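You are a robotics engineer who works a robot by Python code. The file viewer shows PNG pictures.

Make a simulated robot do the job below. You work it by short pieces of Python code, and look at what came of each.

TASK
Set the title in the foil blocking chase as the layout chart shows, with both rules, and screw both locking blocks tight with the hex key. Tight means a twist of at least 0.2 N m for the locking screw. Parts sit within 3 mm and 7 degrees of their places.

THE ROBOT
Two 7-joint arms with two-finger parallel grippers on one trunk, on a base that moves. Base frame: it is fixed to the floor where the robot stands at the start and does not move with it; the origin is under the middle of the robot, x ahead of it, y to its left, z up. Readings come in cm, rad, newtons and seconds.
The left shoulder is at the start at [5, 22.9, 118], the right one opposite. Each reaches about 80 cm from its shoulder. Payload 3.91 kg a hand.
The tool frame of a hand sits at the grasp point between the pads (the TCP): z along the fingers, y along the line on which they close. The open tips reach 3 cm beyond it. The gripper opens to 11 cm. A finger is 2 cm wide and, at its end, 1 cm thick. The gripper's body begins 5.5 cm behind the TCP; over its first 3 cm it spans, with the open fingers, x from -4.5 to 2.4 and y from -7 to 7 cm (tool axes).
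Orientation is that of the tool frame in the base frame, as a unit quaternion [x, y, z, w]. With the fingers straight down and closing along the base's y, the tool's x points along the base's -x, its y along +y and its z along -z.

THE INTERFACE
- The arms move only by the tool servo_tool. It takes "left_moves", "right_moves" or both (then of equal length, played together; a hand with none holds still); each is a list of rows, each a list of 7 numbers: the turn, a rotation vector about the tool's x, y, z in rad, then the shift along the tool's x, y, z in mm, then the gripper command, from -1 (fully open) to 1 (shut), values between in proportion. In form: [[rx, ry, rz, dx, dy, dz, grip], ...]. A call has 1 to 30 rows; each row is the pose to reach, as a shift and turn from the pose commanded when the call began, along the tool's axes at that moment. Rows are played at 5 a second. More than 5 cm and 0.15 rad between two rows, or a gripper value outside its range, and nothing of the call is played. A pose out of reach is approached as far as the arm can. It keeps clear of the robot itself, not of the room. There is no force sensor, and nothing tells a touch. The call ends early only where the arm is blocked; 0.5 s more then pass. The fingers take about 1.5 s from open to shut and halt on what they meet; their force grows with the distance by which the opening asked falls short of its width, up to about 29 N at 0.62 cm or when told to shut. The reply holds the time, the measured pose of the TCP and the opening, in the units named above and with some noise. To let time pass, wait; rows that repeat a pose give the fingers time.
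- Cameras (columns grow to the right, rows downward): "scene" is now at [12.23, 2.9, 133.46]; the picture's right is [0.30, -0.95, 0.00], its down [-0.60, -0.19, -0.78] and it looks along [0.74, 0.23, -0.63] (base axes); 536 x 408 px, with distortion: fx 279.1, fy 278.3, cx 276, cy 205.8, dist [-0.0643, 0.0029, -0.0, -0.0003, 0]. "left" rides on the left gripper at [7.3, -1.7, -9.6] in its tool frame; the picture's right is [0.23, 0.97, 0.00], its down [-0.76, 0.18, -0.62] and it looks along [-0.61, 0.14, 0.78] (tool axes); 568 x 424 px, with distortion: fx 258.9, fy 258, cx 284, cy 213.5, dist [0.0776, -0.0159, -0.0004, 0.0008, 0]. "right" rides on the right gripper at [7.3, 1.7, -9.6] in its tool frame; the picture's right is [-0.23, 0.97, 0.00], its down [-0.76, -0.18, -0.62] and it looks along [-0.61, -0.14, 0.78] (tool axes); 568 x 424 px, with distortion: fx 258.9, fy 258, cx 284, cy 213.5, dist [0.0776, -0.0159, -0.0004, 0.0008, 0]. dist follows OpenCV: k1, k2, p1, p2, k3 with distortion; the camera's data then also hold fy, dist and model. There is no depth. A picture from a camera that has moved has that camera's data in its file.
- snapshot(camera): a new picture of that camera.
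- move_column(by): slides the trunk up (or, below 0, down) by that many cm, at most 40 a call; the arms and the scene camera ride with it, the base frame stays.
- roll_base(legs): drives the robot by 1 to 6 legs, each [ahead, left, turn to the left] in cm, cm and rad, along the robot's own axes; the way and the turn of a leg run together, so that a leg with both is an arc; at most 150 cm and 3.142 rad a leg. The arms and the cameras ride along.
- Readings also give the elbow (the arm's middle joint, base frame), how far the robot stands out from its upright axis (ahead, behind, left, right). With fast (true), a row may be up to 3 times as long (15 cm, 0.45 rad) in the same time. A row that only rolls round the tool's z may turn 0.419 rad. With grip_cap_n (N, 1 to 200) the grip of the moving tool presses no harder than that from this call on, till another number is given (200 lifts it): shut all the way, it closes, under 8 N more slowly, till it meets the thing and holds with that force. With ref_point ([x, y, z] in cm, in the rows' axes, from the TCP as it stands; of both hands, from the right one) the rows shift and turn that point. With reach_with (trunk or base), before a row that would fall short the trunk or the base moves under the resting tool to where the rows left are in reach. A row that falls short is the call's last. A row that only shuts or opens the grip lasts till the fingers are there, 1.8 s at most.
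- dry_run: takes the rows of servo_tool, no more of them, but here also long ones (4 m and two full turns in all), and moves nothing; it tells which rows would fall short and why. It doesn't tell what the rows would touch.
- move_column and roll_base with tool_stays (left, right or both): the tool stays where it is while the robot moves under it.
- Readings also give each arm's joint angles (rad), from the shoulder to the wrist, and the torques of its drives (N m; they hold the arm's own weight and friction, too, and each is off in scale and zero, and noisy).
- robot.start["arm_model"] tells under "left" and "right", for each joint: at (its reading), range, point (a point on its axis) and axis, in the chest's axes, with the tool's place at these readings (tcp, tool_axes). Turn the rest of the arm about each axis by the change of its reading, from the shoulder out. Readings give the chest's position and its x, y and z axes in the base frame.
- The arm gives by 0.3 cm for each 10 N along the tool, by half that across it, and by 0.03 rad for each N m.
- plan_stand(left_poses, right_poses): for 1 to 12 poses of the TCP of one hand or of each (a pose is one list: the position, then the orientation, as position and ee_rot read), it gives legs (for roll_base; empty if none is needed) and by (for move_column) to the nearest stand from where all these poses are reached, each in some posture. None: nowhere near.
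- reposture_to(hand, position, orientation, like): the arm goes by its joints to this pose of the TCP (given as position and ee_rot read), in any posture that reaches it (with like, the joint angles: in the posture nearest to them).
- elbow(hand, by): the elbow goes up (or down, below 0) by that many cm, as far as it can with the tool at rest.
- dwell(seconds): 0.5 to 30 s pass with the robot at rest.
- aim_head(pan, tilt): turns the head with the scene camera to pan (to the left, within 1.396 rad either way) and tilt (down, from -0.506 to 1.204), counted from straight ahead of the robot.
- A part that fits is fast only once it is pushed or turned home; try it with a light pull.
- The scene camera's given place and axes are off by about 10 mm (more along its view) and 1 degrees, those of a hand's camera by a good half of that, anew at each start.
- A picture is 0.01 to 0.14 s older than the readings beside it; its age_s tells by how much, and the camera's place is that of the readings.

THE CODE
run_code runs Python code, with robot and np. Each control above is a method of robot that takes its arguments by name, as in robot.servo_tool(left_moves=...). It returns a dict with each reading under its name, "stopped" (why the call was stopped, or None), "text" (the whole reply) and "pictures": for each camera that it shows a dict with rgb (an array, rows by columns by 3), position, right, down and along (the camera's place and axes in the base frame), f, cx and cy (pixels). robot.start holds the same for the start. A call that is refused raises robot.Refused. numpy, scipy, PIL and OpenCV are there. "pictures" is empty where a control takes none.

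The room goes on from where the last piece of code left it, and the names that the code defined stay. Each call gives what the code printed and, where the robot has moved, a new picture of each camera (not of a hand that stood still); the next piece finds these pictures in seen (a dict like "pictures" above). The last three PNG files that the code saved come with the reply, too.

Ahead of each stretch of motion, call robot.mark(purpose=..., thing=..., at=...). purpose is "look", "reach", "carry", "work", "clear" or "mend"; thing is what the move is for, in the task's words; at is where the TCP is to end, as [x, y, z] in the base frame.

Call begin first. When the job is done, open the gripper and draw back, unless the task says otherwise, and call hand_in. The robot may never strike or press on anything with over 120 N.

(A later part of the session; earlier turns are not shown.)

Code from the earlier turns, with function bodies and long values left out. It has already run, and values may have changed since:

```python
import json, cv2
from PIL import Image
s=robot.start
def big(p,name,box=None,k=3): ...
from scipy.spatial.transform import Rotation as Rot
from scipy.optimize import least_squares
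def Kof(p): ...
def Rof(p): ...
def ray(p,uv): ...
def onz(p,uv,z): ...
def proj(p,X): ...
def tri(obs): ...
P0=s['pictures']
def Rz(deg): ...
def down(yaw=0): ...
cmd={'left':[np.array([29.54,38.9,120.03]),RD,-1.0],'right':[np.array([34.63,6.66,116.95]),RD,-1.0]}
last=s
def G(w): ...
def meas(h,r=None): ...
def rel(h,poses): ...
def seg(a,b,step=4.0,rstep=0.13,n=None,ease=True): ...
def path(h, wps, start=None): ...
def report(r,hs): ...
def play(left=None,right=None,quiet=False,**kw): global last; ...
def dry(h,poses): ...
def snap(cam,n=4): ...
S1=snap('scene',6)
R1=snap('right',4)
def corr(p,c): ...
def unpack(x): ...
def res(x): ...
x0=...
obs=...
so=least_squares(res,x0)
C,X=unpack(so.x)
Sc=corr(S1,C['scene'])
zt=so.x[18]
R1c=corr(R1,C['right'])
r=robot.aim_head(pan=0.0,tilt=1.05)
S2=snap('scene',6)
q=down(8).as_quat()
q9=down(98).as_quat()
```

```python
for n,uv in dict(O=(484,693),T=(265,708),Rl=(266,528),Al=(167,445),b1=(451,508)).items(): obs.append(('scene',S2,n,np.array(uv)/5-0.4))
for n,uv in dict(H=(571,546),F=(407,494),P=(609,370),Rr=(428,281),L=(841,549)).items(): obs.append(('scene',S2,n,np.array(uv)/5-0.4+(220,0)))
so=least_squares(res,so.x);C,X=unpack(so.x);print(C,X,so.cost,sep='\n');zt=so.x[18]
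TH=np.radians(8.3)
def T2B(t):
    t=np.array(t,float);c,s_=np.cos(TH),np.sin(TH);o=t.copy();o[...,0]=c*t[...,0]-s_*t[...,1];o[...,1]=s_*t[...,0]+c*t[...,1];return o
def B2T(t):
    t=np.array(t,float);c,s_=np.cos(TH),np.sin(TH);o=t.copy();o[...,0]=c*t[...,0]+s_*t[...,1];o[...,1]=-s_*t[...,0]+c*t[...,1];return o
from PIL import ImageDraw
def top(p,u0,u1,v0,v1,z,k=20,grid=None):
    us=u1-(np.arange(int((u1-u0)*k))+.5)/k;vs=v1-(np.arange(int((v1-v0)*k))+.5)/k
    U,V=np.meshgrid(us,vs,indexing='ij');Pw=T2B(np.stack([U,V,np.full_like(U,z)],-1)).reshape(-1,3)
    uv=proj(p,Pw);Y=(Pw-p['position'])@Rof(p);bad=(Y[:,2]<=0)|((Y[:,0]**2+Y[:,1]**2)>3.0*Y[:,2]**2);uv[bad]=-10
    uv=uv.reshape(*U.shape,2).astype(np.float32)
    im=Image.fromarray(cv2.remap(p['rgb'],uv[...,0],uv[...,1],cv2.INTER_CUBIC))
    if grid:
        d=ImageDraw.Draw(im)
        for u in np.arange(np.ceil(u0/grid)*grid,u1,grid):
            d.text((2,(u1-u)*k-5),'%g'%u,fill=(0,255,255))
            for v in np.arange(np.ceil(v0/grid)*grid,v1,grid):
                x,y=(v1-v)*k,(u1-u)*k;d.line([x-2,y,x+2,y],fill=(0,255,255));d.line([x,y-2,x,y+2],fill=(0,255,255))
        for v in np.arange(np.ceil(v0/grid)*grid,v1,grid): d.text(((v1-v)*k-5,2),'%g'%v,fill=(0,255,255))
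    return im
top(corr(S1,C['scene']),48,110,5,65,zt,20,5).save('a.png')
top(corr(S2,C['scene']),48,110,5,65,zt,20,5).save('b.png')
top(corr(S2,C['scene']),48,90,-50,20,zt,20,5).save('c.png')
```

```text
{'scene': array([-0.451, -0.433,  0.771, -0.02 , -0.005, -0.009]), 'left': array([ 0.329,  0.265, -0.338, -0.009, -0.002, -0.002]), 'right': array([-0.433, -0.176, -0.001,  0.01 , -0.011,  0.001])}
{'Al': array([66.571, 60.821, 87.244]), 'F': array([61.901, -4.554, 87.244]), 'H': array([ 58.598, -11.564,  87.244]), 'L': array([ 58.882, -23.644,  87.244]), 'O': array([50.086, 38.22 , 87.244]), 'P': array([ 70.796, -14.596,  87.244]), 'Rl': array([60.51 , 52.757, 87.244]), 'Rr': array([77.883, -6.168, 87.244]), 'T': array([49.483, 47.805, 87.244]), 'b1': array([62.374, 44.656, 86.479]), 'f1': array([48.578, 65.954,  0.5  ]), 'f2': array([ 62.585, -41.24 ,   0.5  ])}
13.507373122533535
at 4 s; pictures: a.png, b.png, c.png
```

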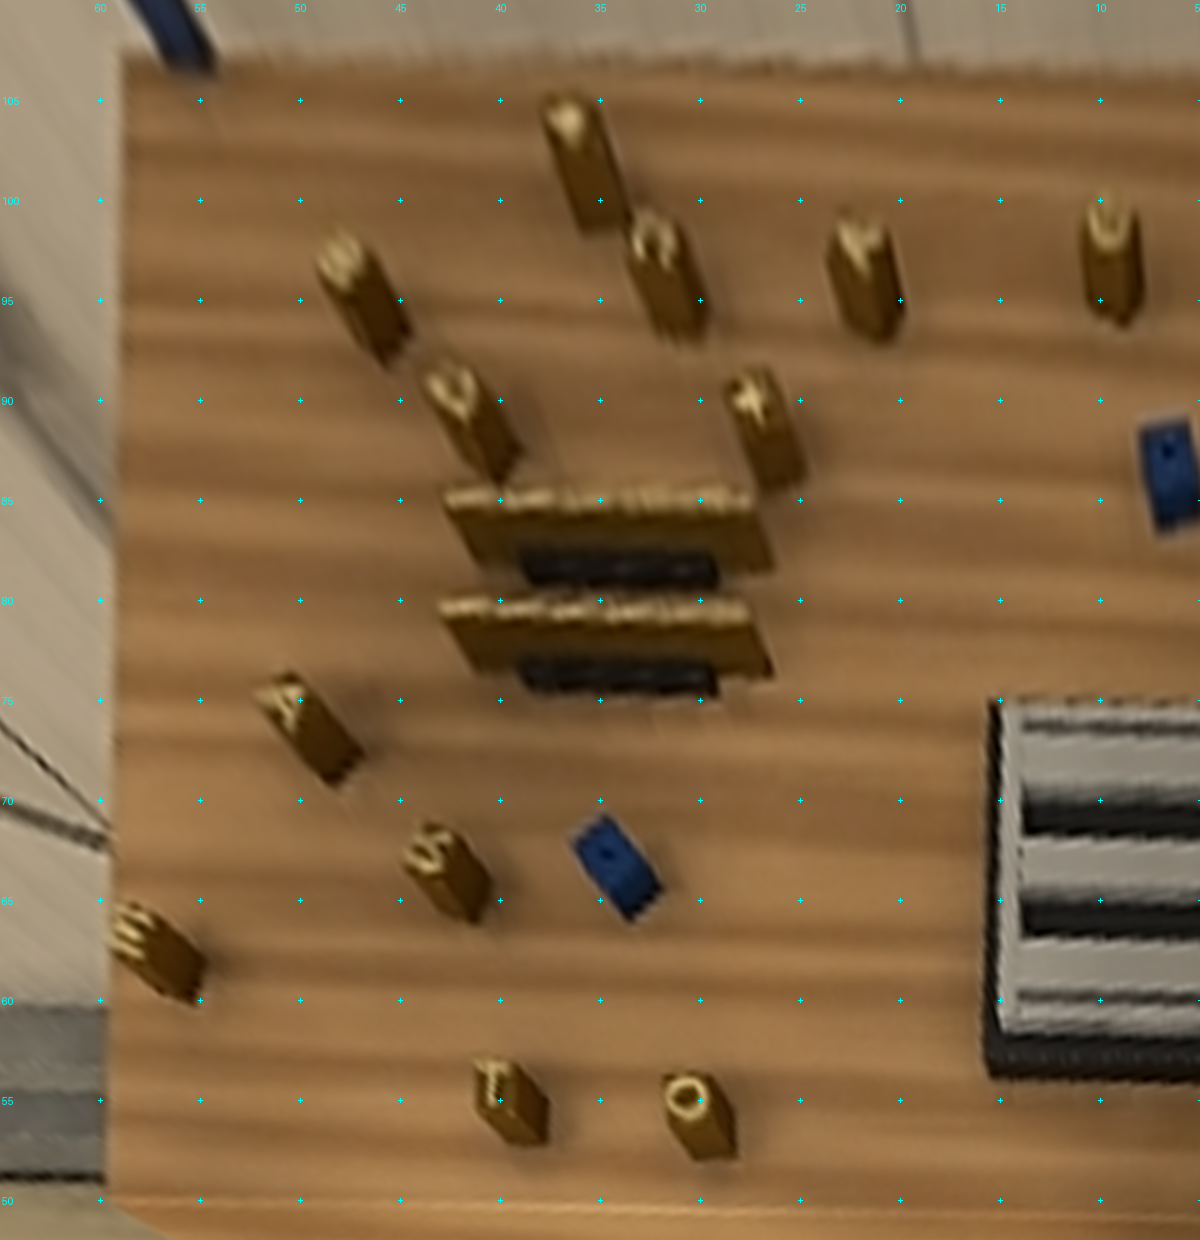

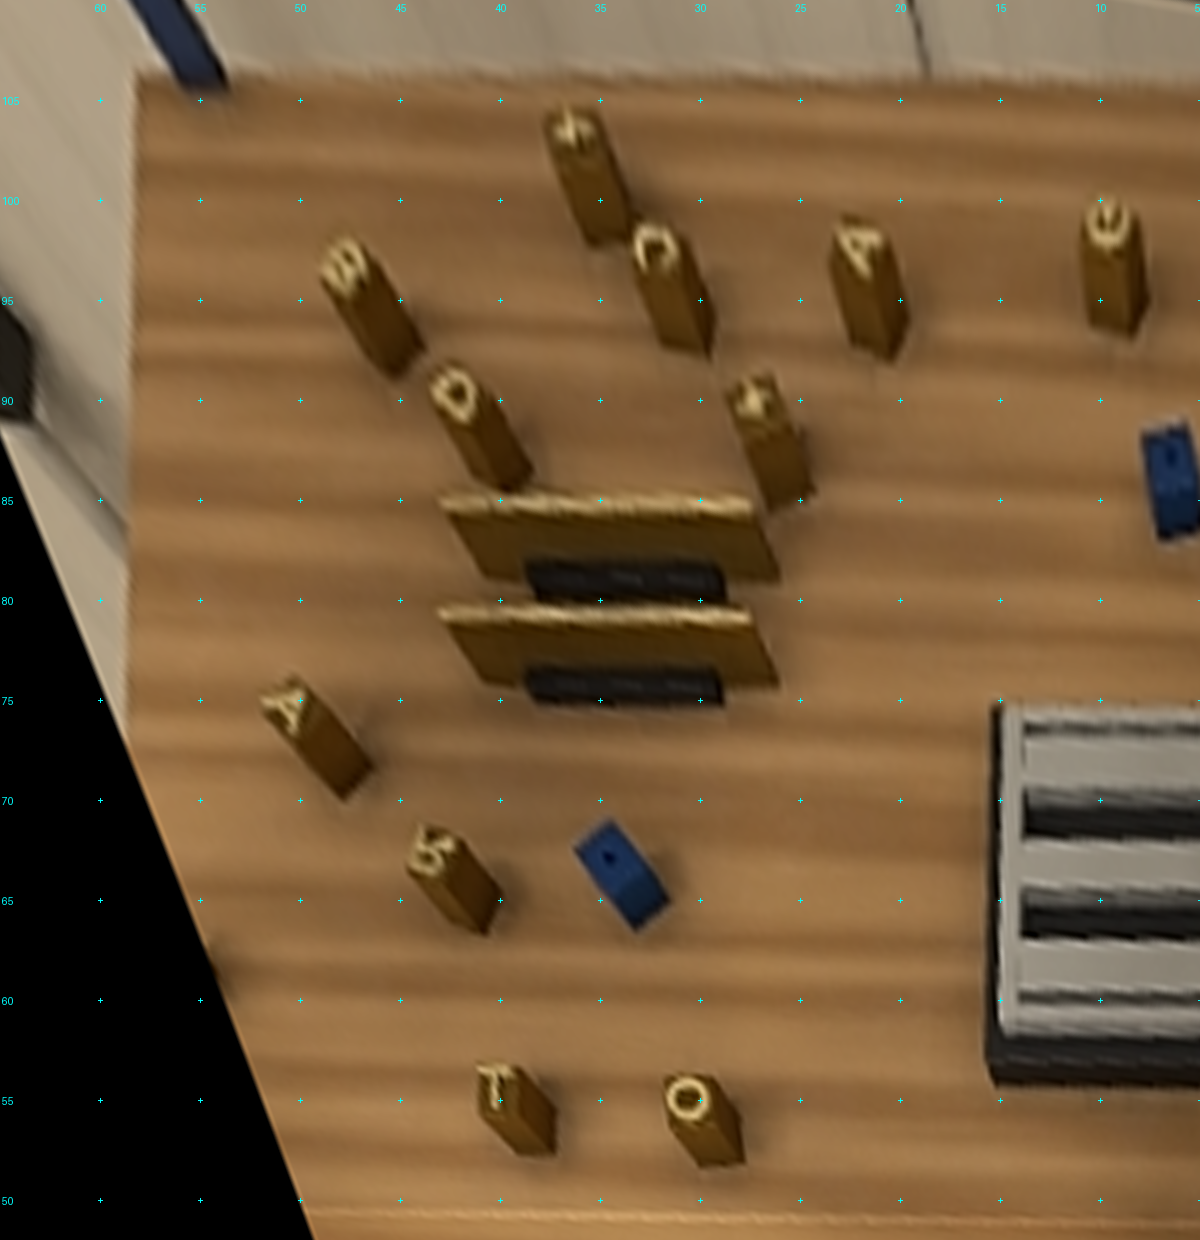

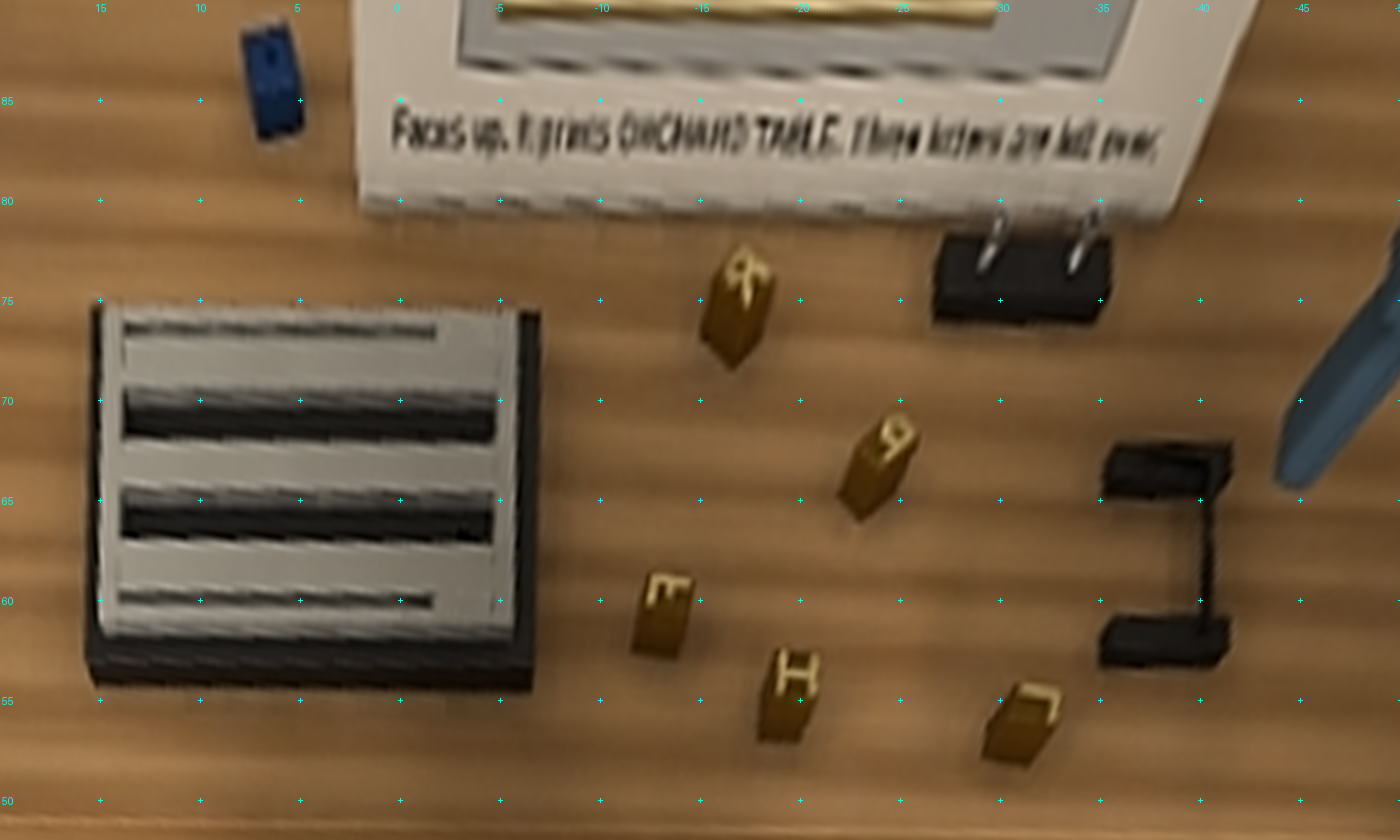

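```python
AM=s['arm_model']
def rodr(a,t):
    K=np.array([[0,-a[2],a[1]],[a[2],0,-a[0]],[-a[1],a[0],0]]);return np.eye(3)+np.sin(t)*K+(1-np.cos(t))*K@K
for h in AM:
    m=AM[h];m['A']=np.array(m['axis'])/np.linalg.norm(m['axis'],axis=1)[:,None];m['P']=np.array(m['point']);m['Q']=np.array(m['at']);m['lim']=np.array(m['range'])
    m['R0']=Rot.from_matrix(np.array(m['tool_axes']).T).as_matrix()
def fk(h,q):
    m=AM[h];R=np.eye(3);t=np.zeros(3);ax=[];pt=[]
    for i in range(7):
        ax.append(R@m['A'][i]);pt.append(R@m['P'][i]+t)
        Ri=rodr(m['A'][i],q[i]-m['Q'][i]);t=R@(m['P'][i]-Ri@m['P'][i])+t;R=R@Ri
    return R@np.array(m['tcp'])+t,R@m['R0'],np.array(ax),np.array(pt)
def ik(h,p,R,q0,it=60,mar=0.05):
    lim=AM[h]['lim'];q=np.array(q0,float);R=R.as_matrix()
    for k in range(it):
        pp,RR,ax,pt=fk(h,q);e=np.r_[(p-pp)/30,Rot.from_matrix(R@RR.T).as_rotvec()]
        if np.abs(e).max()<2e-4: break
        J=np.vstack([np.cross(ax,pp-pt).T/30,ax.T]);free=np.ones(7)
        for _ in range(2):
            Jf=J*free;dq=Jf.T@np.linalg.solve(Jf@Jf.T+2e-3*np.eye(6),e)
            hit=((q+dq<lim[:,0]+mar)|(q+dq>lim[:,1]-mar))&(free>0)
            if not hit.any(): break
            free[hit]=0
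        q=np.clip(q+dq*min(1,0.4/np.abs(dq).max()),lim[:,0]+mar,lim[:,1]-mar)
    return q,np.abs(e).max()<2e-3,pt
def inchest(p,R,st):  # st: u,v,heading(rel. base, deg),z
    c=T2B([st[0],st[1],st[3]]);Ri=Rz(st[2]).inv();return Ri.apply(p-c),Ri*R
PC=dict(D=(90.2,42.3),B=(96.7,48),st1=(103.7,36.5),C=(97.8,32.3),A2=(97.6,22),st2=(90,27.4),b2=(87,6.5),ru=(79.3,35),A1=(74.7,50.8),R1=(67.4,43.7),b1=(66.5,34),E=(63.3,58.5),T=(55.8,40.3),O=(55.1,30.7),c1=(69.3,13),c2=(64.3,13),c3=(64.3,-3),c4=(60,6))
for st in [(33,10,8-25,118),(33,14,8-25,113),(33,12,8-20,113),(33,16,8-30,115),(26,10,8,118)]:
    out=[]
    for n,(u,v) in PC.items():
        p,R=inchest(T2B([u,v,89.5]),down(8),st)
        lim=AM['left']['lim'].copy();AM['left']['lim'][6]=[-9,9]
        q,ok,pt=ik('left',p,R,AM['left']['at']);AM['left']['lim']=lim
        out.append(n+('' if ok else '!!')+' %.0f q4=%.2f q6=%.2f q7=%.1f'%(np.linalg.norm(p+[0,0,19]-[5,22.9,0]),q[3],q[5],q[6]))
    print(st,*out,sep='\n  ')
```

```text
(33, 10, -17, 118)
  D 46 q4=1.57 q6=-1.40 q7=0.5
  B 54 q4=1.11 q6=-1.58 q7=0.2
  st1 58 q4=0.80 q6=-1.62 q7=0.2
  C 52 q4=1.27 q6=-1.68 q7=0.5
  A2!! 52 q4=1.94 q6=-1.06 q7=0.8
  st2 44 q4=1.68 q6=-1.60 q7=0.8
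  b2!! 46 q4=2.44 q6=-1.08 q7=1.4
  ru 34 q4=2.09 q6=-1.14 q7=0.9
  A1 37 q4=1.99 q6=-0.74 q7=0.3
  R1 27 q4=2.36 q6=-0.61 q7=0.8
  b1!! 22 q4=2.01 q6=-1.12 q7=0.8
  E!! 35 q4=1.21 q6=-1.72 q7=0.1
  T!! 17 q4=2.01 q6=-1.34 q7=0.9
  O!! 12 q4=2.01 q6=-0.79 q7=0.8
  c1 29 q4=2.30 q6=-0.84 q7=2.0
  c2!! 25 q4=2.01 q6=-0.91 q7=1.7
  c3!! 37 q4=2.45 q6=-0.92 q7=1.8
  c4!! 28 q4=2.01 q6=-0.99 q7=1.5
(33, 14, -17, 113)
  D 44 q4=1.66 q6=-1.78 q7=0.6
  B 52 q4=1.24 q6=-1.79 q7=0.2
  st1!! 57 q4=1.71 q6=-1.07 q7=0.6
  C 51 q4=1.32 q6=-0.99 q7=0.5
  A2!! 52 q4=1.30 q6=-1.01 q7=0.7
  st2 43 q4=1.70 q6=-0.98 q7=0.9
  b2 48 q4=1.48 q6=-1.60 q7=1.3
  ru 32 q4=2.16 q6=-1.22 q7=1.0
  A1 33 q4=2.12 q6=-0.93 q7=0.5
  R1!! 23 q4=2.01 q6=-1.17 q7=0.5
  b1!! 20 q4=2.01 q6=-1.28 q7=0.9
  E 31 q4=2.22 q6=-1.84 q7=0.0
  T!! 12 q4=2.01 q6=-1.18 q7=0.8
  O!! 9 q4=2.01 q6=-1.10 q7=1.1
  c1 30 q4=2.26 q6=-1.04 q7=1.9
  c2!! 26 q4=2.40 q6=-1.04 q7=2.1
  c3!! 40 q4=2.46 q6=-0.91 q7=1.8
  c4!! 30 q4=2.45 q6=-1.02 q7=2.1
(33, 12, -12, 113)
  D 46 q4=1.57 q6=-1.09 q7=0.5
  B 54 q4=1.12 q6=-1.11 q7=0.1
  st1!! 58 q4=1.76 q6=-1.15 q7=0.5
  C 52 q4=1.22 q6=-1.01 q7=0.4
  A2!! 53 q4=2.05 q6=-1.08 q7=0.8
  st2 45 q4=1.63 q6=-0.84 q7=0.7
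  b2!! 49 q4=2.36 q6=-1.48 q7=1.1
  ru 34 q4=2.09 q6=-1.08 q7=1.0
  A1 35 q4=2.05 q6=-1.11 q7=0.5
  R1 25 q4=2.42 q6=-0.97 q7=0.8
  b1!! 21 q4=2.01 q6=-1.22 q7=0.9
  E!! 32 q4=1.62 q6=-1.96 q7=0.4
  T!! 14 q4=2.01 q6=-1.14 q7=0.2
  O!! 11 q4=2.01 q6=-1.16 q7=1.0
  c1!! 31 q4=2.26 q6=-1.05 q7=1.8
  c2!! 27 q4=2.39 q6=-1.04 q7=2.0
  c3!! 40 q4=2.46 q6=-0.90 q7=1.8
  c4!! 30 q4=2.46 q6=-1.02 q7=2.0
(33, 16, -22, 115)
  D 43 q4=1.72 q6=-1.36 q7=0.7
  B 50 q4=1.33 q6=-1.53 q7=0.4
  st1 55 q4=1.01 q6=-1.62 q7=0.4
  C!! 49 q4=1.81 q6=-1.22 q7=0.8
  A2 50 q4=1.33 q6=-0.91 q7=0.7
  st2 42 q4=1.76 q6=-0.96 q7=1.0
  b2 47 q4=1.52 q6=-1.62 q7=1.4
  ru 31 q4=2.20 q6=-1.17 q7=1.1
  A1 32 q4=2.17 q6=-0.72 q7=0.5
  R1!! 22 q4=2.01 q6=-1.07 q7=0.5
  b1!! 19 q4=2.01 q6=-1.33 q7=1.0
  E 30 q4=2.25 q6=-0.51 q7=0.1
  T!! 12 q4=2.01 q6=-0.92 q7=0.8
  O!! 9 q4=2.01 q6=-0.80 q7=1.2
  c1 29 q4=2.27 q6=-0.97 q7=2.0
  c2!! 26 q4=2.41 q6=-0.98 q7=2.2
  c3!! 40 q4=2.45 q6=-0.88 q7=1.9
  c4!! 30 q4=2.45 q6=-0.98 q7=2.1
code10:25: RuntimeWarning: divide by zero encountered in scalar divide
  q=np.clip(q+dq*min(1,0.4/np.abs(dq).max()),lim[:,0]+mar,lim[:,1]-mar)
(26, 10, 8, 118)
  D 61 q4=0.40 q6=-1.48 q7=0.0
  B!! 68 q4=1.70 q6=-1.51 q7=0.1
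  st1!! 73 q4=2.19 q6=-1.43 q7=0.6
  C!! 67 q4=2.14 q6=-1.44 q7=0.6
  A2!! 68 q4=2.45 q6=-1.40 q7=0.9
  st2!! 60 q4=2.18 q6=-1.30 q7=0.6
  b2!! 63 q4=2.38 q6=-1.70 q7=0.8
  ru 49 q4=1.40 q6=-1.57 q7=0.6
  A1 48 q4=1.46 q6=-1.76 q7=0.2
  R1 39 q4=1.89 q6=-0.84 q7=0.7
  b1 37 q4=1.99 q6=-0.77 q7=1.0
  E 42 q4=1.75 q6=-1.38 q7=0.2
  T 27 q4=2.34 q6=-0.86 q7=1.1
  O 26 q4=2.40 q6=-0.77 q7=1.6
  c1!! 44 q4=2.01 q6=-1.05 q7=0.2
  c2!! 40 q4=2.01 q6=-1.00 q7=0.4
  c3!! 50 q4=2.01 q6=-1.36 q7=0.3
  c4!! 41 q4=2.46 q6=-0.83 q7=1.4
at 4 s; pictures: none, as the robot has not moved
```

```python
def ik(h,p,R,q0,mar=0.05,free7=False,w=0.004):
    lim=AM[h]['lim'].copy();R=R.as_matrix()
    if free7: lim[6]=[-9,9]
    q0=np.clip(q0,lim[:,0]+mar+1e-3,lim[:,1]-mar-1e-3)
    def f(q):
        pp,RR,ax,pt=fk(h,q);return np.r_[(pp-p)/30,Rot.from_matrix(RR@R.T).as_rotvec(),w*(q-q0)]
    def J(q):
        pp,RR,ax,pt=fk(h,q);return np.vstack([np.cross(ax,pp-pt).T/30,ax.T,w*np.eye(7)])
    so=least_squares(f,q0,J,bounds=(lim[:,0]+mar,lim[:,1]-mar),max_nfev=60)
    return so.x,np.abs(so.fun[:6]).max()<3e-3,fk(h,so.x)[3]
for st in [(33,10,8-25,118),(33,12,8-20,113),(33,14,8-25,118),(26,10,8,118)]:
    out=[]
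    for n,(u,v) in PC.items():
        p,R=inchest(T2B([u,v,89.5]),down(8),st)
        q,ok,pt=ik('left',p,R,AM['left']['at'],free7=True)
        out.append(n+('' if ok else '!!')+' %.0f'%(np.linalg.norm(p+[0,0,19]-[5,22.9,0]))+str(q.round(1))+str(pt[3].round(0)))
    print(st,*out,sep='\n  ')
```

```text
(33, 10, -17, 118)
  D 46[ 0.2  1.4 -0.3  1.6  1.4 -1.5  0.5][ 8. 53. -6.]
  B 54[ 0.6  1.2 -0.5  1.1  1.2 -1.6  0.2][13. 52. -9.]
  st1 58[ 1.   0.9 -0.7  0.8  1.  -1.6  0.2][ 24.  46. -10.]
  C 52[ 0.8  1.  -0.6  1.3  1.1 -1.7  0.5][ 19.  48. -12.]
  A2 52[ 0.9  0.8 -0.7  1.3  1.  -1.7  0.7][ 24.  44. -13.]
  st2 44[-0.9  2.3  0.3  1.7  2.  -0.8  0.8][22. 47. 10.]
  b2!! 46[-1.1  2.5  0.7  1.7  1.9 -0.9  1.3][29. 40. 10.]
  ru 34[-0.   1.7 -0.4  2.1  1.5 -1.1  0.9][ 7. 54.  5.]
  A1 37[ 0.2  2.1 -1.1  2.   1.9 -0.6  0.3][ 2. 50. 14.]
  R1 27[ 0.3  2.2 -1.2  2.4  1.4 -0.6  0.8][ 1. 49. 16.]
  b1!! 22[ 0.1  2.  -0.8  2.5  1.3 -0.8  1.2][ 5. 52. 10.]
  E 35[ 0.6  2.3 -1.7  2.   1.9 -0.5 -0.1][-6. 47. 16.]
  T!! 17[ 0.4  2.2 -1.6  2.5  1.2 -0.4  0.9][-1. 49. 16.]
  O!! 12[-0.4  1.9 -0.6  2.5  1.1 -0.7  1.5][10. 53.  6.]
  c1 29[-1.1  2.5  0.6  2.3  1.5 -0.8  2. ][28. 40. 11.]
  c2!! 25[-1.1  2.5  0.7  2.4  1.3 -0.9  2.2][29. 40. 10.]
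  c3!! 37[-1.1  2.5  0.9  2.3  1.6 -0.9  2. ][29. 40. 11.]
  c4!! 28[-1.1  2.5  0.8  2.5  1.4 -0.9  2.2][29. 40. 11.]
(33, 12, -12, 113)
  D 46[ 0.6  1.2 -0.4  1.6  1.2 -1.8  0.5][14. 51. -9.]
  B 54[ 0.9  1.1 -0.6  1.1  1.1 -1.7  0.2][18. 50. -9.]
  st1 58[ 1.2  0.7 -0.8  0.7  1.  -1.7  0.2][28. 42. -7.]
  C 52[ 1.   0.8 -0.7  1.2  1.1 -1.8  0.5][ 24.  45. -11.]
  A2!! 53[-1.1  2.5  0.6  1.3  2.2 -1.   0.7][29. 40. 10.]
  st2 45[-0.9  2.4  0.4  1.6  2.1 -0.9  0.8][25. 43. 13.]
  b2!! 49[-1.1  2.5  0.9  1.7  1.9 -1.   1.3][29. 40. 11.]
  ru 34[ 0.3  1.3 -0.3  2.1  1.3 -1.7  0.9][10. 53. -8.]
  A1 35[ 0.3  2.1 -0.9  2.1  1.9 -0.9  0.4][ 2. 50. 14.]
  R1 25[ 0.3  2.2 -0.9  2.4  1.6 -0.8  0.8][ 1. 49. 16.]
  b1!! 21[ 0.   1.8 -0.3  2.5  1.5 -1.2  1.2][ 7. 53.  7.]
  E 32[ 0.6  2.4 -1.4  2.2  1.9 -0.7  0. ][-7. 46. 17.]
  T!! 14[ 0.4  2.3 -1.2  2.5  1.7 -0.7  0.6][-1. 48. 17.]
  O!! 11[ 0.3  1.3 -0.6  2.5  1.4 -1.6  1.4][ 9. 53. -8.]
  c1!! 31[-1.1  2.5  0.9  2.2  1.7 -1.   1.8][29. 40. 11.]
  c2!! 27[-1.1  2.5  0.9  2.4  1.6 -1.   2. ][29. 40. 11.]
  c3!! 40[-1.1  2.5  1.1  2.3  1.7 -1.   1.9][29. 40. 11.]
  c4!! 30[-1.1  2.5  1.   2.4  1.6 -1.   2. ][29. 40. 11.]
(33, 14, -17, 118)
  D 45[ 0.3  1.3 -0.4  1.6  1.3 -1.5  0.6][10. 52. -8.]
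  B 53[ 0.6  1.2 -0.5  1.2  1.2 -1.6  0.3][ 14.  51. -10.]
  st1 57[ 1.   0.8 -0.7  0.8  1.  -1.6  0.3][ 25.  45. -10.]
  C 51[ 0.8  0.9 -0.7  1.3  1.1 -1.7  0.6][ 21.  46. -12.]
  A2!! 52[-1.1  2.5  0.4  1.4  2.3 -0.8  0.7][29. 40. 10.]
  st2 44[-1.   2.4  0.3  1.7  2.  -0.8  0.9][25. 44. 11.]
  b2!! 48[-1.1  2.5  0.7  1.8  1.9 -0.9  1.3][29. 40. 10.]
  ru 33[ 0.   1.4 -0.3  2.1  1.3 -1.4  1. ][ 7. 53. -5.]
  A1 34[ 0.2  2.1 -1.   2.1  1.8 -0.7  0.5][ 3. 51. 14.]
  R1 25[ 0.3  2.1 -1.1  2.4  1.3 -0.7  1. ][ 2. 50. 14.]
  b1!! 21[-0.1  1.8 -0.5  2.5  1.3 -1.1  1.4][ 7. 53.  5.]
  E 32[ 0.5  2.3 -1.6  2.2  1.8 -0.4  0.1][-4. 47. 17.]
  T!! 15[ 0.2  2.1 -1.3  2.5  1.1 -0.5  1.1][ 3. 51. 13.]
  O!! 12[ 0.3  1.3 -1.   2.5  1.  -1.4  1.5][ 9. 52. -9.]
  c1!! 31[-1.1  2.5  0.7  2.3  1.5 -0.9  1.9][29. 40. 10.]
  c2!! 28[-1.1  2.5  0.7  2.4  1.4 -0.9  2.1][29. 40. 10.]
  c3!! 41[-1.1  2.5  0.9  2.3  1.6 -0.9  1.9][29. 40. 11.]
  c4!! 31[-1.1  2.5  0.9  2.4  1.5 -0.9  2.1][29. 40. 11.]
(26, 10, 8, 118)
  D!! 61[-1.1  2.5  0.5  1.3  2.2 -0.9  0.3][29. 40. 10.]
  B!! 68[ 1.4  0.3 -0.8  0.1  0.8 -1.4 -0.2][35. 30. -5.]
  st1!! 73[-1.1  2.5  0.6  1.3  2.2 -0.8  0.3][29. 40. 10.]
  C!! 67[-1.1  2.5  0.7  1.4  2.1 -0.8  0.5][29. 40. 10.]
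  A2!! 68[-1.1  2.5  0.8  1.5  2.  -0.8  0.7][29. 40. 10.]
  st2!! 60[-1.1  2.5  0.7  1.5  2.  -0.8  0.6][29. 40. 10.]
  b2!! 63[-1.1  2.5  0.9  1.8  1.8 -0.8  1. ][29. 40. 11.]
  ru!! 49[-1.1  2.5  0.6  1.6  2.  -0.9  0.6][29. 40. 10.]
  A1 48[ 0.8  0.9 -0.7  1.5  1.1 -1.7  0.3][ 19.  47. -13.]
  R1 39[-0.9  2.3  0.4  1.9  1.8 -0.8  0.7][23. 46. 11.]
  b1 37[-1.   2.5  0.5  2.   1.8 -0.7  1. ][27. 41. 12.]
  E 42[ 0.1  1.4 -0.3  1.7  1.4 -1.4  0.2][ 8. 53. -5.]
  T 27[-0.8  2.   0.3  2.3  1.4 -1.   1.1][16. 51.  8.]
  O 26[-1.1  2.4  0.6  2.4  1.4 -0.9  1.5][26. 44. 10.]
  c1!! 44[-1.1  2.5  0.9  2.1  1.7 -0.9  1.3][29. 40. 11.]
  c2!! 40[-1.1  2.5  0.9  2.2  1.7 -0.9  1.4][29. 40. 11.]
  c3!! 50[-1.1  2.5  1.   2.2  1.7 -0.8  1.5][29. 40. 11.]
  c4!! 41[-1.1  2.5  0.9  2.3  1.6 -0.8  1.5][29. 40. 11.]
at 4 s; pictures: none, as the robot has not moved
```

```python
QL=np.array([1.8,0.9,-1.5,1.8,1.37,-1.4,0.5]);QR=np.array([1.8,0.9,-1.5,1.8,-1.37,1.4,-1.5])
PR=dict(R2=(76.5,-17.3),H=(56.3,-19.8),L=(54.8,-32),scr=(77,-32),key=(62,-40),c1=(69.3,6),c2=(64.3,8),c3=(64.3,-3),O=(55.1,30.7))
for st in [(33,10,8-25,118),(33,12,8-20,115),(26,10,8,118)]:
    out=[]
    for h,PP,Q in(('left',PC,QL),('right',PR,QR)):
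      for n,(u,v) in PP.items():
        p,R=inchest(T2B([u,v,89.5]),down(8),st)
        q,ok,pt=ik(h,p,R,Q,free7=True)
        out.append(h[0]+' '+n+('' if ok else '!!')+' %.0f'%(np.linalg.norm(p+[0,0,19]-pt[1]))+str(q.round(1))+str(pt[3].round(0)))
    print(st,*out,sep='\n  ')
```

```text
(33, 10, -17, 118)
  l D 46[ 1.5  1.5 -1.8  1.6  1.6 -1.3  0.5][ 9. 54. -1.]
  l B 54[ 1.4  1.3 -1.7  1.1  1.7 -1.3  0.2][14. 53. -2.]
  l st1 58[ 1.4  1.  -1.6  0.8  1.6 -1.4  0.3][24. 47. -4.]
  l C 52[ 1.4  1.1 -1.7  1.3  1.6 -1.3  0.6][20. 50. -2.]
  l A2 52[ 1.4  0.9 -1.6  1.3  1.5 -1.4  0.8][25. 46. -3.]
  l st2 44[ 1.5  1.2 -1.7  1.7  1.5 -1.3  0.9][17. 51. -2.]
  l b2 46[ 1.4  0.7 -1.7  1.5  1.5 -1.4  1.3][30. 41. -4.]
  l ru 34[ 1.5  1.6 -1.8  2.1  1.4 -1.3  0.9][ 5. 54. -0.]
  l A1 37[ 1.5  2.1 -1.9  2.   1.5 -1.3  0.4][-8. 51.  0.]
  l R1 27[ 1.4  2.2 -1.9  2.4  1.3 -1.2  0.7][-11.  49.   1.]
  l b1!! 22[ 1.5  1.9 -2.   2.5  1.2 -1.3  1.1][-2. 53. -0.]
  l E 35[ 1.5  2.5 -1.9  2.   1.5 -1.2  0. ][-18.  44.   1.]
  l T!! 17[ 1.1  2.3 -2.   2.5  1.3 -0.9  0.6][-14.  47.   7.]
  l O!! 12[ 1.6  1.8 -2.4  2.5  1.1 -1.1  1.2][ 0. 54. -2.]
  l c1 29[ 1.4  0.9 -1.7  2.3  1.3 -1.4  1.8][24. 47. -4.]
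  l c2 25[ 1.3  0.9 -1.7  2.4  1.2 -1.5  2. ][25. 46. -6.]
  l c3 37[ 1.3  0.3 -1.7  2.   1.3 -1.5  2.1][34. 32. -7.]
  l c4 28[ 1.3  0.6 -1.7  2.3  1.2 -1.6  2.2][31. 38. -9.]
  r R2 50[ 1.5  0.3 -1.8  1.4 -1.6  1.3 -2.5][ 35. -31.  -3.]
  r H 31[ 1.5  0.9 -1.9  2.2 -1.8  1.3 -2.2][ 27. -45.  -1.]
  r L 34[ 1.5  1.2 -1.9  2.1 -1.7  1.3 -2.6][ 19. -51.  -1.]
  r scr 54[ 1.5  0.5 -1.7  1.1 -1.6  1.3 -2.9][ 33. -35.  -3.]
  r key 45[ 1.5  1.  -1.8  1.6 -1.6  1.3 -3. ][ 23. -48.  -1.]
  r c1 47[ 1.5 -0.1 -1.8  1.5 -1.6  1.3 -1.9][ 35. -17.  -3.]
  r c2 43[ 1.5 -0.1 -1.8  1.7 -1.7  1.3 -1.7][ 35. -17.  -2.]
  r c3 39[ 1.5  0.2 -1.8  1.9 -1.7  1.3 -1.9][ 36. -27.  -2.]
  r O!! 52[ 0.6 -0.4 -1.6  1.7 -2.5  1.8 -1.7][ 22. -10. -23.]
(33, 12, -12, 115)
  l D 46[ 1.5  1.3 -1.7  1.6  1.6 -1.4  0.6][14. 53. -1.]
  l B 54[ 1.5  1.2 -1.6  1.1  1.6 -1.4  0.3][18. 51. -2.]
  l st1 59[ 1.4  0.8 -1.5  0.7  1.5 -1.5  0.3][28. 43. -3.]
  l C 53[ 1.5  1.  -1.6  1.2  1.6 -1.4  0.6][24. 47. -2.]
  l A2 53[ 1.5  0.7 -1.6  1.2  1.5 -1.4  0.8][29. 42. -3.]
  l st2 45[ 1.5  1.  -1.7  1.6  1.5 -1.4  0.9][22. 49. -2.]
  l b2 49[ 1.5  0.5 -1.6  1.4  1.5 -1.5  1.3][33. 36. -3.]
  l ru 34[ 1.5  1.5 -1.8  2.1  1.5 -1.4  1. ][11. 53. -1.]
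  l A1 35[ 1.6  1.9 -1.8  2.   1.5 -1.4  0.5][-4. 53. -0.]
  l R1 26[ 1.5  2.  -1.8  2.4  1.4 -1.4  0.8][-6. 52.  0.]
  l b1!! 22[ 1.6  1.6 -1.9  2.5  1.4 -1.4  1.2][ 5. 54. -1.]
  l E 33[ 1.5  2.4 -1.8  2.1  1.5 -1.3  0.1][-16.  46.   0.]
  l T!! 15[ 1.4  2.2 -1.9  2.5  1.4 -1.2  0.6][-11.  49.   2.]
  l O!! 12[ 2.   1.3 -2.5  2.5  1.4 -1.2  1.5][14. 53.  2.]
  l c1 31[ 1.5  0.8 -1.7  2.2  1.4 -1.5  1.8][29. 43. -3.]
  l c2 27[ 1.4  0.7 -1.7  2.3  1.3 -1.5  2. ][29. 42. -4.]
  l c3 40[ 1.4  0.2 -1.6  1.8  1.4 -1.5  2. ][36. 27. -4.]
  l c4 30[ 1.4  0.4 -1.7  2.2  1.3 -1.5  2.2][34. 33. -5.]
  r R2 48[ 1.6  0.5 -1.7  1.5 -1.6  1.4 -2.5][ 33. -36.  -1.]
  r H 29[ 1.6  1.1 -1.8  2.3 -1.7  1.4 -2.2][ 22. -49.  -0.]
  r L 33[ 1.6  1.4 -1.8  2.1 -1.7  1.4 -2.7][ 13. -53.  -1.]
  r scr 52[ 1.5  0.7 -1.7  1.2 -1.5  1.4 -2.9][ 31. -40.  -1.]
  r key 44[ 1.6  1.2 -1.8  1.7 -1.6  1.4 -3. ][ 18. -51.  -0.]
  r c1 44[ 1.6  0.1 -1.8  1.7 -1.6  1.4 -1.9][ 36. -23.  -1.]
  r c2 40[ 1.6  0.  -1.8  1.8 -1.6  1.4 -1.7][ 36. -22.  -1.]
  r c3 36[ 1.6  0.4 -1.8  2.  -1.7  1.4 -1.9][ 34. -33.  -0.]
  r O!! 49[ 1.  -0.4 -1.6  1.7 -2.1  1.7 -1.5][ 29. -10. -16.]
(26, 10, 8, 118)
  l D 61[ 1.4  0.4 -1.5  0.4  1.5 -1.4  0. ][34. 32. -5.]
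  l B!! 68[ 1.4  0.3 -1.5  0.1  1.5 -1.3 -0.2][35. 30. -5.]
  l st1!! 73[ 1.4  0.1 -1.5  0.1  1.5 -1.3  0. ][36. 25. -4.]
  l C!! 67[ 1.4  0.1 -1.5  0.1  1.5 -1.3  0.1][36. 23. -5.]
  l A2!! 68[ 1.4 -0.1 -1.5  0.1  1.4 -1.3  0.2][35. 18. -5.]
  l st2 60[ 1.4  0.2 -1.5  0.5  1.5 -1.4  0.4][35. 26. -5.]
  l b2!! 63[ 1.4 -0.4 -1.5  0.2  1.5 -1.4  0.5][33. 10. -5.]
  l ru 49[ 1.4  0.7 -1.6  1.4  1.5 -1.4  0.7][29. 42. -4.]
  l A1 48[ 1.4  1.1 -1.7  1.5  1.5 -1.3  0.4][21. 50. -2.]
  l R1 39[ 1.5  1.2 -1.7  1.9  1.4 -1.3  0.7][18. 51. -2.]
  l b1 37[ 1.4  1.  -1.7  2.   1.4 -1.4  1. ][23. 48. -3.]
  l E 42[ 1.5  1.5 -1.8  1.7  1.5 -1.3  0.2][ 9. 54. -1.]
  l T 27[ 1.4  1.4 -1.8  2.3  1.3 -1.3  1. ][12. 53. -1.]
  l O 26[ 1.4  1.1 -1.8  2.4  1.2 -1.4  1.4][21. 49. -3.]
  l c1 44[ 1.4  0.3 -1.7  1.7  1.4 -1.4  1.3][34. 32. -5.]
  l c2 40[ 1.4  0.4 -1.7  1.9  1.4 -1.4  1.5][34. 33. -5.]
  l c3 50[ 1.4 -0.1 -1.7  1.4  1.4 -1.5  1.5][35. 17. -6.]
  l c4 41[ 1.4  0.2 -1.7  1.8  1.3 -1.5  1.7][35. 26. -6.]
  r R2 47[ 1.5  0.8 -1.8  1.5 -1.6  1.3 -2.4][ 27. -44.  -2.]
  r H 28[ 1.5  1.4 -1.9  2.3 -1.8  1.3 -2.1][ 13. -53.  -1.]
  r L 32[ 1.5  1.7 -1.8  2.2 -1.8  1.3 -2.6][  3. -54.  -0.]
  r scr 51[ 1.5  1.  -1.8  1.3 -1.5  1.3 -2.8][ 23. -48.  -2.]
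  r key 42[ 1.5  1.5 -1.8  1.7 -1.6  1.3 -2.9][  8. -54.  -1.]
  r c1 44[ 1.5  0.3 -1.8  1.7 -1.7  1.3 -1.8][ 35. -32.  -2.]
  r c2 41[ 1.5  0.3 -1.8  1.8 -1.7  1.3 -1.6][ 35. -31.  -2.]
  r c3 36[ 1.5  0.7 -1.8  2.  -1.7  1.3 -1.8][ 30. -41.  -2.]
  r O!! 51[ 1.2 -0.4 -1.6  1.4 -1.9  1.6 -1.4][ 31. -10. -10.]
at 4 s; pictures: none, as the robot has not moved
```

```python
q=down(0).as_quat().tolist()
for xb,yb in [(30,22.5),(30,37.5),(37.5,7.5),(37.5,22.5),(37.5,37.5),(45,22.5),(37.5,-7.5),(37.5,-22.5),(22.5,-30)]:
    r=robot.plan_stand(left_poses=[[xb+61,yb+22.9,99,*q]],right_poses=[[xb+61,yb-22.9,99,*q]]);print(xb,yb,B2T([xb,yb]),r['text'].replace('\n',' '))
```

```text
30 22.5 [32.934 17.934] legs: [[30.0, 22.5, 0.0]] by: 0.0
30 37.5 [35.099 32.777] legs: [[30.0, 37.5, 0.0]] by: 0.0
37.5 7.5 [38.19   2.008] legs: [[37.5, -7.5, 0.0]] by: 0.0
37.5 22.5 [40.355 16.851] legs: None by: None
37.5 37.5 [42.521 31.694] legs: None by: None
45 22.5 [47.777 15.768] legs: None by: None
37.5 -7.5 [ 36.025 -12.835] legs: [[37.5, -7.5, 0.0]] by: 0.0
37.5 -22.5 [ 33.859 -27.678] legs: [[37.5, -7.5, 0.0]] by: 0.0
22.5 -30 [ 17.934 -32.934] legs: [[37.5, -7.5, 0.0]] by: 0.0
at 4 s; pictures: scene
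```

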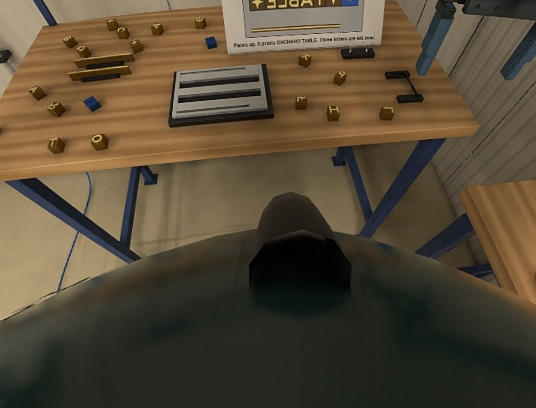

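```python
def base_pose(r=None):
    r=r or last;A=np.array(r['chest axes']);return np.array(r['chest position']),np.arctan2(A[0][1],A[0][0])
def ride(c0,a0):
    c1,a1=base_pose()
    for h in cmd:
        Rr=Rot.from_euler('z',a1-a0);cmd[h][0]=Rr.apply(cmd[h][0]-c0)+c1;cmd[h][1]=Rr*cmd[h][1]
c0,a0=base_pose()
robot.mark(purpose='reach',thing='type on the bench',at=[68.4,47.9,120])
last=robot.roll_base(legs=[[28.9,20.0,-0.227]]);ride(c0,a0);print(last['text'])
last=robot.aim_head(pan=0.35,tilt=0.72);report(last,cmd)
print(B2T(base_pose()[0]),np.degrees(base_pose()[1]))
```

```text
clock: 6.4
left_position: [68.03, 47.52, 120.1]
left_ee_rot: [0.115, 0.993, 0.0, 0.001]
left_gripper_width: 10.98
left_joint angles: [0.291, 2.0, 0.176, 2.011, 2.166, -1.796, 0.485]
left_joint torques: [3.91, 6.8, 7.0, -2.49, -0.05, -0.03, 0.02]
left_elbow: [45.11, 65.47, 131.18]
right_position: [67.76, -17.05, 110.1]
right_ee_rot: [0.115, 0.993, 0.001, 0.0]
right_gripper_width: 11.01
right_joint angles: [1.801, 0.92, -1.513, 1.82, -1.372, 1.768, -2.217]
right_joint torques: [12.8, -1.3, 6.17, -1.91, -0.04, -0.32, -0.29]
right_elbow: [43.93, -34.44, 122.94]
trunk travel left (down, up): [-40.0, 10.3]
robot x, y, heading: [30.47, 16.61, -0.229]
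stands out: [48.8, 29.5, 58.1, 52.7]
chest position: [30.36, 16.41, 117.91]
chest axes: [[0.9734, -0.229, 0.0007], [0.229, 0.9734, 0.0002], [-0.0007, 0.0, 1.0]]
head pan, tilt: [0.0, 1.051]
left pos [ 68.17  47.63 120.01] err [0.222 0.132 0.11 ] roterr deg [-0.01 -0.11  0.03] w 10.98 q [0.291, 2.0, 0.176, 2.011, 2.166, -1.796, 0.485]
right pos [ 67.94 -17.08 110.1 ] err [ 0.32  -0.038  0.23 ] roterr deg [ 0.1  -0.13 -0.09] w 11.01 q [1.801, 0.92, -1.513, 1.82, -1.372, 1.768, -2.217]
[ 32.519  11.9   117.86 ] -13.24412874681883
at 8 s; pictures: scene, right, left
```

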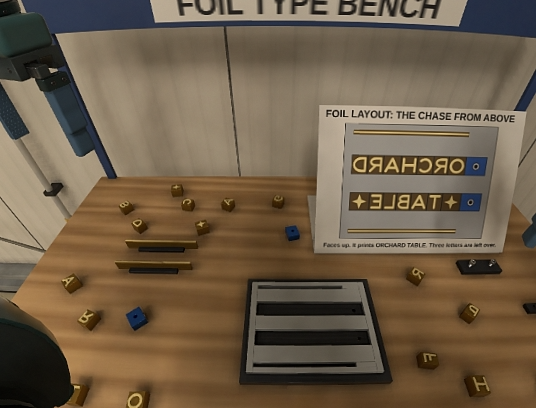

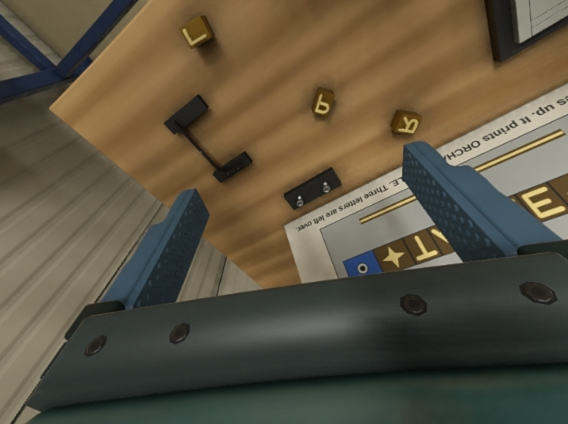

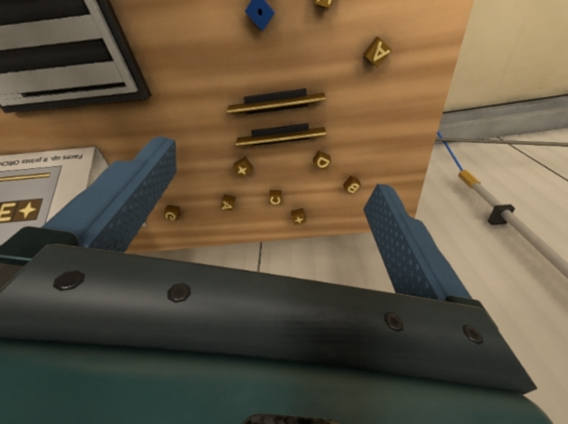

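```python
S3=snap('scene',6);L3=snap('left',6);R3=snap('right',6)
big(S3,'a.png',(230,268,405,395),8)
big(L3,'b.png',(150,0,410,240),5)
big(R3,'c.png',(150,5,440,235),5)
print(robot.snapshot(camera='left').keys())
```

```text
dict_keys(['stopped', 'text', 'taken', 'pictures'])
at 8 s; pictures: a.png, b.png, c.png
```

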